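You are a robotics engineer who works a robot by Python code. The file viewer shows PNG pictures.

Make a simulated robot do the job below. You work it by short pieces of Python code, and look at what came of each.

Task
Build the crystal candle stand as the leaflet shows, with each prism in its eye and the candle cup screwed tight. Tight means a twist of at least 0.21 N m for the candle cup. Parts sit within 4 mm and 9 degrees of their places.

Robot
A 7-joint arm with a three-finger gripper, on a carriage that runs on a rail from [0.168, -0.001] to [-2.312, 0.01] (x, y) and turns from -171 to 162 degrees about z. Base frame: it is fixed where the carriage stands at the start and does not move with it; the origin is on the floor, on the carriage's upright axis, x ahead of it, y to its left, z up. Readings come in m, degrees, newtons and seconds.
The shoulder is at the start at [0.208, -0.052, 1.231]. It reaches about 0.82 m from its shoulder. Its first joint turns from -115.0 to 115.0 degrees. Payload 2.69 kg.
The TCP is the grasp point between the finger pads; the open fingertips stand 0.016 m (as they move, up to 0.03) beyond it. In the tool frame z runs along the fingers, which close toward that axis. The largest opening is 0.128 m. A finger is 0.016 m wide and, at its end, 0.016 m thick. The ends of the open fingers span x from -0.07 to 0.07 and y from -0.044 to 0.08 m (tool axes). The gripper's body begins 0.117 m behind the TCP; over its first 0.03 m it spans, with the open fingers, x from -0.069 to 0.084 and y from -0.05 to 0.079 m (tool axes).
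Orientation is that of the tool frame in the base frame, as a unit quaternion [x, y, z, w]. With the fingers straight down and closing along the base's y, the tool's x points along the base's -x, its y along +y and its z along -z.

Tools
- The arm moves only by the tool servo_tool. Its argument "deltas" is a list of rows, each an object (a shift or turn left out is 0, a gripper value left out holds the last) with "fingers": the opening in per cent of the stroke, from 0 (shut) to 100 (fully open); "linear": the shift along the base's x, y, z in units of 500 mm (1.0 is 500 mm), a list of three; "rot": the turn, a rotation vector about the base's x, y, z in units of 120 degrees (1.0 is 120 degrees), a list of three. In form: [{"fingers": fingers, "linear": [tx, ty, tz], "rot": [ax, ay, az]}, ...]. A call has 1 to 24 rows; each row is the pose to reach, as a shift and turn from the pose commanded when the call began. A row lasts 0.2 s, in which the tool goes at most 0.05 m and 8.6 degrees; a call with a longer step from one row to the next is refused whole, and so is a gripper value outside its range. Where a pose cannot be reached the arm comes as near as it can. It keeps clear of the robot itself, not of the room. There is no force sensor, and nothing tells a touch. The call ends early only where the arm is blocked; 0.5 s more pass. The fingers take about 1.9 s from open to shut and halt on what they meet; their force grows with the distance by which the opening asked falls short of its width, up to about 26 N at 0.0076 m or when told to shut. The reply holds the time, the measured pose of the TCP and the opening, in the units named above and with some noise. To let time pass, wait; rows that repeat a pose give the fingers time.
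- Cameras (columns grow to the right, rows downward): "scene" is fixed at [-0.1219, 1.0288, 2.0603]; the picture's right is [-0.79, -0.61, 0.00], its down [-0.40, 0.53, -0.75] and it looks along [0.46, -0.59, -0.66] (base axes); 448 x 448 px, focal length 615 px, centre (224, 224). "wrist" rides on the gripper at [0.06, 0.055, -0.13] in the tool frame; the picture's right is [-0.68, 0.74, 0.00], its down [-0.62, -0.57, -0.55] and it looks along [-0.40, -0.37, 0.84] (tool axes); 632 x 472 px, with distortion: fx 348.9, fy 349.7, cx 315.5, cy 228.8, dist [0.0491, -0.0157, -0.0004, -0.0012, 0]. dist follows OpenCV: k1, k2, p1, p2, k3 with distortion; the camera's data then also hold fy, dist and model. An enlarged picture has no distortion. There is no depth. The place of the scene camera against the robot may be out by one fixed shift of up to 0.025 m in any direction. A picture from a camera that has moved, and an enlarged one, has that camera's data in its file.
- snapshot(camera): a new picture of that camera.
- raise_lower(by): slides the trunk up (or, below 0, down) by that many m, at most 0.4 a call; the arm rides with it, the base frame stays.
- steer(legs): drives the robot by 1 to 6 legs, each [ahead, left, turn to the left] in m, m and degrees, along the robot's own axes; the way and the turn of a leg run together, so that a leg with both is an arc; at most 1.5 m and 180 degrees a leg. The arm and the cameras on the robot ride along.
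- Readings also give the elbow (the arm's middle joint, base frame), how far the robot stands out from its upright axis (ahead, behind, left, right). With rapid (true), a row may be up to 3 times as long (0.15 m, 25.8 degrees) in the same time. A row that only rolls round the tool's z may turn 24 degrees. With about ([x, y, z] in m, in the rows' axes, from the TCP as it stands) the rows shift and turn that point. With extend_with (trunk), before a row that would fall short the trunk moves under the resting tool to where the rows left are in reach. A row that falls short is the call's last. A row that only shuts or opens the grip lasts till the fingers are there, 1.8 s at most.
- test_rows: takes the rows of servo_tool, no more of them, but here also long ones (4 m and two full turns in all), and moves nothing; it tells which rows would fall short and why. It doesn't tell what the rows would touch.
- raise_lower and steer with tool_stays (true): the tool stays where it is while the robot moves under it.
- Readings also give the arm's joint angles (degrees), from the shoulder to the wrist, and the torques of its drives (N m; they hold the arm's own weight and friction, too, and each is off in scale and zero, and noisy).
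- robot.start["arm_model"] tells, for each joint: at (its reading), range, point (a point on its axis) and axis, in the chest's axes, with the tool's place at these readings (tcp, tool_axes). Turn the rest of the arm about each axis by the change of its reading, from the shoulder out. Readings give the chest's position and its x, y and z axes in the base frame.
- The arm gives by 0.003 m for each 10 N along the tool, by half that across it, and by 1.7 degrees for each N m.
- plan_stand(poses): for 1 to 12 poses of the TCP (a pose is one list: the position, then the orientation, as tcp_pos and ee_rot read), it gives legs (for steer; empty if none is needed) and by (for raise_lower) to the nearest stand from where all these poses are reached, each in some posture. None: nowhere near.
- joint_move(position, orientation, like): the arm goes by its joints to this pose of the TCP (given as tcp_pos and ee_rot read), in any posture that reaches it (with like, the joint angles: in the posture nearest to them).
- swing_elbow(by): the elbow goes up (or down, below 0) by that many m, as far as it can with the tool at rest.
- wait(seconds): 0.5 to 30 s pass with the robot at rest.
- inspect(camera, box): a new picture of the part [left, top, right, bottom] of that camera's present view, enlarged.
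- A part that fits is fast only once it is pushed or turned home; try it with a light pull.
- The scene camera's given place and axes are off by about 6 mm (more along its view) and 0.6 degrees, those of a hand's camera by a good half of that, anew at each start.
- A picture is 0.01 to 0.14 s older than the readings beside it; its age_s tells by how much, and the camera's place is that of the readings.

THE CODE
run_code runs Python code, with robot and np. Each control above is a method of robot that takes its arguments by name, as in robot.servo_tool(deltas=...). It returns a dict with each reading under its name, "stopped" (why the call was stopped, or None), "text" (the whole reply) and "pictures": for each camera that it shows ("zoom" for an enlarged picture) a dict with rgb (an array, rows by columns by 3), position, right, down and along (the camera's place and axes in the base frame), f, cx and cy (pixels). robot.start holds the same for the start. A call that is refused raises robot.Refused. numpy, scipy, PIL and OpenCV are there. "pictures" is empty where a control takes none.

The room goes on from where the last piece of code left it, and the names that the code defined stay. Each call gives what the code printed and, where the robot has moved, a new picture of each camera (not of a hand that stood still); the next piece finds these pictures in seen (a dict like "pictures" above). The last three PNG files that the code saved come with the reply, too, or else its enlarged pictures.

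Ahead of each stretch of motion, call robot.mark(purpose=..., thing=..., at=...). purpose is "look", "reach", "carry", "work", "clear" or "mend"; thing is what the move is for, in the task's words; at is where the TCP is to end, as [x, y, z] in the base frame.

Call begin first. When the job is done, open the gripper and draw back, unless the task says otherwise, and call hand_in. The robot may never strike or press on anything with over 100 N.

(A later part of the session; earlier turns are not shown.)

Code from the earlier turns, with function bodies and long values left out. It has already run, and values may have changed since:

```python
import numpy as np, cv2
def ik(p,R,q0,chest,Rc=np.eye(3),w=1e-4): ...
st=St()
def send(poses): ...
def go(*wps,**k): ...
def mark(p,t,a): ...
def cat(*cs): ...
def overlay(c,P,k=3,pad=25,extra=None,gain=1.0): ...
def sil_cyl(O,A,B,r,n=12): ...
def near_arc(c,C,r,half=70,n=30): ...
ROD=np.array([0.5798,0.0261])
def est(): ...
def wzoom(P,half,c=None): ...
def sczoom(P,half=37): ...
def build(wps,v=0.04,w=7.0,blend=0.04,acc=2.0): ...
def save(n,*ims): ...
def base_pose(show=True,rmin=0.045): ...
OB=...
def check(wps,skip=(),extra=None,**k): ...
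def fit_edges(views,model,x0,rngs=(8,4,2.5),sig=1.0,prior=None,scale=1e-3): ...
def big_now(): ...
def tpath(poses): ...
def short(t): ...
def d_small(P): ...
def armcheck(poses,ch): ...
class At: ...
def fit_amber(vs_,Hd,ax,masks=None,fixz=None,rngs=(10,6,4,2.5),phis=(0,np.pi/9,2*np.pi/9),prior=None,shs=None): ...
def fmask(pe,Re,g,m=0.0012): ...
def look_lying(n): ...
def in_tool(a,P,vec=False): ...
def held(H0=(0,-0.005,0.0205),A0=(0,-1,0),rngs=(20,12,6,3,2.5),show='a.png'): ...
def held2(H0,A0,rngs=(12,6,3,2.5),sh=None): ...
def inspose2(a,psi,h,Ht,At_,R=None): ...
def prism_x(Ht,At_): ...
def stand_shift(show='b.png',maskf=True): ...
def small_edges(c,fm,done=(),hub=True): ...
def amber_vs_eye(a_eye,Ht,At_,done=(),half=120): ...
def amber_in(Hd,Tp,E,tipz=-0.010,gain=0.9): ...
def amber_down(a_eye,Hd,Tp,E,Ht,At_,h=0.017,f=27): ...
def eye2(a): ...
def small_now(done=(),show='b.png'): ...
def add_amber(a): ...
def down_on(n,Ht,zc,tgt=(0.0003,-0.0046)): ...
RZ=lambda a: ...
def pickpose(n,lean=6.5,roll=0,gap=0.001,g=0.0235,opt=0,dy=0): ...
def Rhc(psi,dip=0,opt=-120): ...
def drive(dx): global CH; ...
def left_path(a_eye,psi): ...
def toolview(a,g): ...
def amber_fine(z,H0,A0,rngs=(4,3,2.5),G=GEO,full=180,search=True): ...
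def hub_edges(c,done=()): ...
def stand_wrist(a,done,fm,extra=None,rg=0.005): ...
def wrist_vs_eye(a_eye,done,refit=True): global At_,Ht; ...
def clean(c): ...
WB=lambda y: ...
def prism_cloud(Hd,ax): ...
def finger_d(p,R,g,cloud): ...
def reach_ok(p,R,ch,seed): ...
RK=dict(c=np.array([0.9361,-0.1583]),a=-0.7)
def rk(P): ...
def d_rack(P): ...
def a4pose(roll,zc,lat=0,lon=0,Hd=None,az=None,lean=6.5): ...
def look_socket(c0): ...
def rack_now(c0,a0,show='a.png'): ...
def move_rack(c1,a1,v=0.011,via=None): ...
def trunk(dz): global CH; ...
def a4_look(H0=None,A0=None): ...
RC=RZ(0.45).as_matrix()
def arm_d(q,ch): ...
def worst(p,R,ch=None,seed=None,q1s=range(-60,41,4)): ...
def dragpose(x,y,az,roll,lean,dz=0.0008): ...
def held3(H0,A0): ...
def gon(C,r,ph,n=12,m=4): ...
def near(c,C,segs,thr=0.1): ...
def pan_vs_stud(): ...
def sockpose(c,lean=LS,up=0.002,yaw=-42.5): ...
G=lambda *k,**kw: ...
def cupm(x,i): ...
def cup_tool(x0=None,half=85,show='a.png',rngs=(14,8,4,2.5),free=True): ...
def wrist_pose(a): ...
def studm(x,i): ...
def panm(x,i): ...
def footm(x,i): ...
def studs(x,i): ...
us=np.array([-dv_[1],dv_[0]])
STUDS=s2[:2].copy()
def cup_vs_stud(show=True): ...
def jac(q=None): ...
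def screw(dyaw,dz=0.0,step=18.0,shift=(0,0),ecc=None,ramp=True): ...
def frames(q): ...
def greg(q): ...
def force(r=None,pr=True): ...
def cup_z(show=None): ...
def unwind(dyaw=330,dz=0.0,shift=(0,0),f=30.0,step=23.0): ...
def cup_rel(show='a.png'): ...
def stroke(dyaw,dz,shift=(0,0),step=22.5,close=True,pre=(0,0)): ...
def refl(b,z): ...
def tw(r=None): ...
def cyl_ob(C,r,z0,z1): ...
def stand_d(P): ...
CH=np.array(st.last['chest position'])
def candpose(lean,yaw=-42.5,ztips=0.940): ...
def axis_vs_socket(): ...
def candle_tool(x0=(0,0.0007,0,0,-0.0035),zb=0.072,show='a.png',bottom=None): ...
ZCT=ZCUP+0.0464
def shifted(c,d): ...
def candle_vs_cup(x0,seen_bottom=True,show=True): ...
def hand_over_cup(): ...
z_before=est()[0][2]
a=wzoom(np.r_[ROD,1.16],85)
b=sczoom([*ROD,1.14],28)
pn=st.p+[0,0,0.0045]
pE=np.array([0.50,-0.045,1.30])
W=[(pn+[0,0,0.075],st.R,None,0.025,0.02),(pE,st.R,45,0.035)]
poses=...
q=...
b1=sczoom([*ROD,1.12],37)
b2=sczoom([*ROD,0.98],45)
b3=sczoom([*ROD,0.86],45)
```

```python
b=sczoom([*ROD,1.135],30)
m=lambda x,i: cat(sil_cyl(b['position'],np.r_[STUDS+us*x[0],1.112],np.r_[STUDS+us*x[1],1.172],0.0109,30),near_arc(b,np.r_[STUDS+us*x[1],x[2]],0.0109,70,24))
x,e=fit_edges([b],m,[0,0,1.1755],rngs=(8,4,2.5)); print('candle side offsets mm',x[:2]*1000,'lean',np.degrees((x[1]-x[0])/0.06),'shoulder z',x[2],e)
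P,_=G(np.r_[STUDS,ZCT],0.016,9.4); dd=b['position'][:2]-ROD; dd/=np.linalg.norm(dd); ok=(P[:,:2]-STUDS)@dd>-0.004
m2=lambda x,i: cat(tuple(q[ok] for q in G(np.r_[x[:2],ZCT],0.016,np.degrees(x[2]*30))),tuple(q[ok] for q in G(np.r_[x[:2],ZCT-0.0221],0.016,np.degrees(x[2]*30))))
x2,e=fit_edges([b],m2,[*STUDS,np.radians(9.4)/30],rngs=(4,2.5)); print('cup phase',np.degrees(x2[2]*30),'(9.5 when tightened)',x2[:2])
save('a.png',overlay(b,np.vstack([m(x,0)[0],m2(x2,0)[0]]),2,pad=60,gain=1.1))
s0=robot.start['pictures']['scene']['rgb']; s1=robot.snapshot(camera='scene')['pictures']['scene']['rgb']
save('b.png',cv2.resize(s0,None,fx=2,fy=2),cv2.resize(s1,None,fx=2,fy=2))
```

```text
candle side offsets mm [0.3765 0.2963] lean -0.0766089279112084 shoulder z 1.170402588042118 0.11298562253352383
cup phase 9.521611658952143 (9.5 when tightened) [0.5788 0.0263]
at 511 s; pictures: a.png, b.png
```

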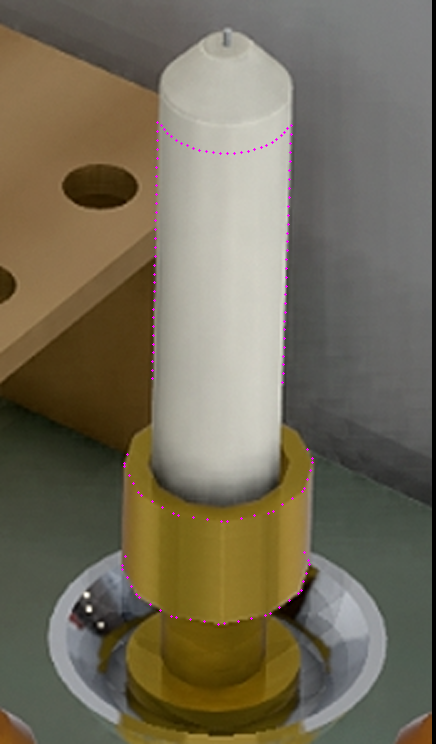

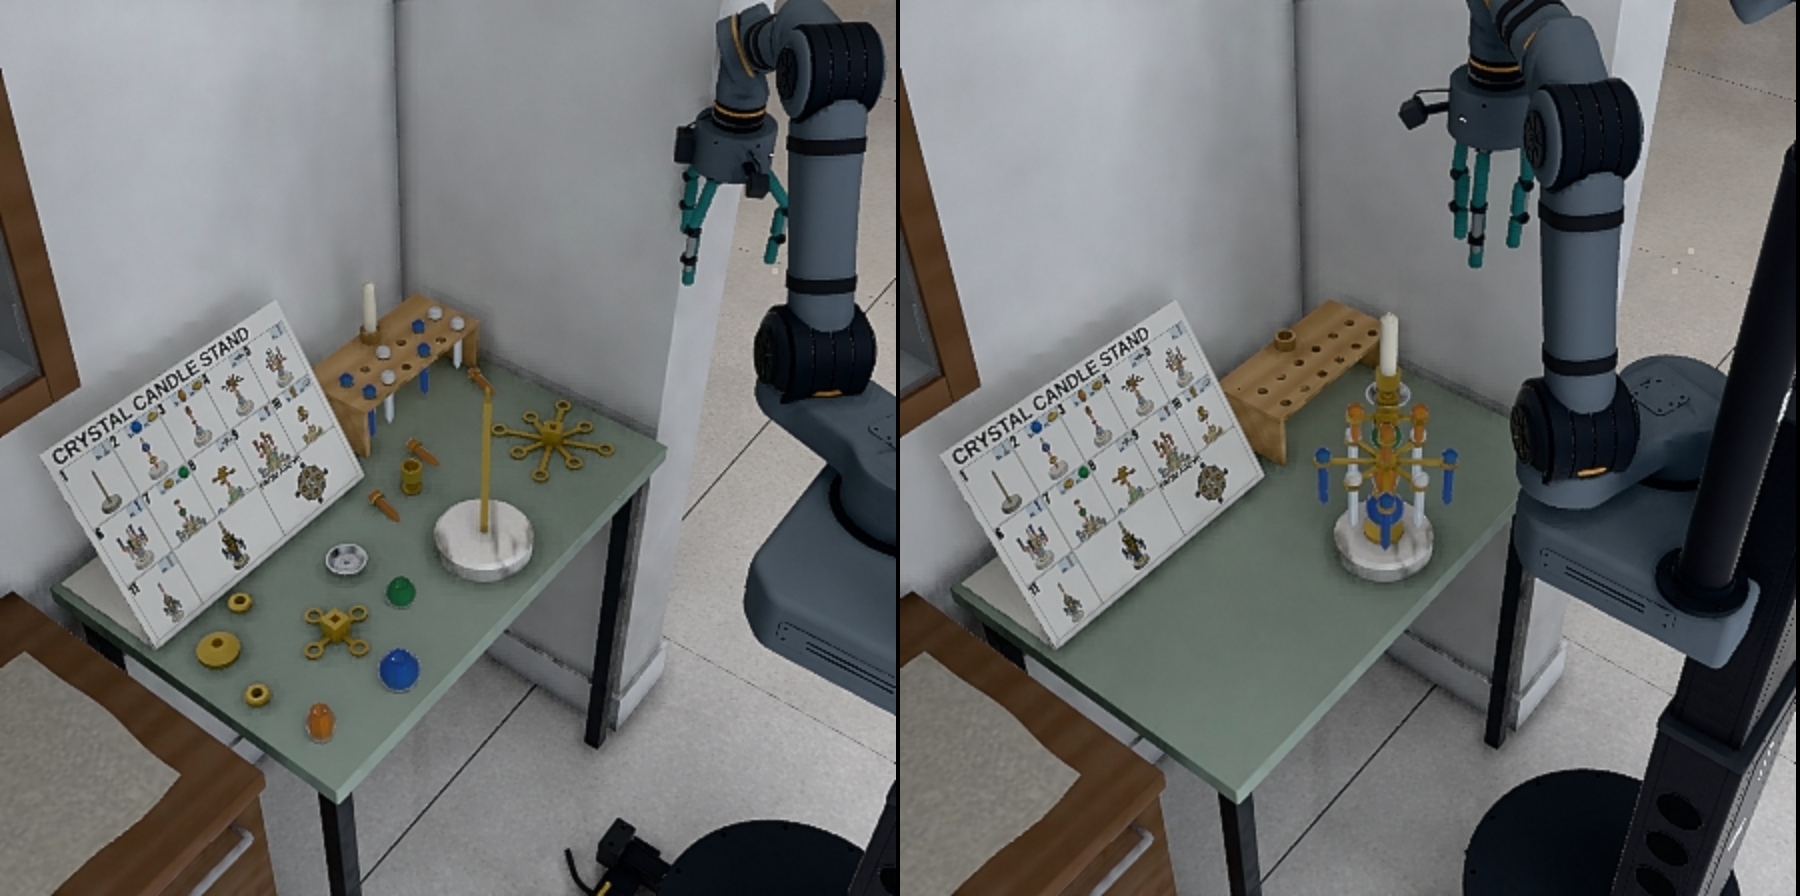

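Request:
hand_in()

```text
Handed in.
```

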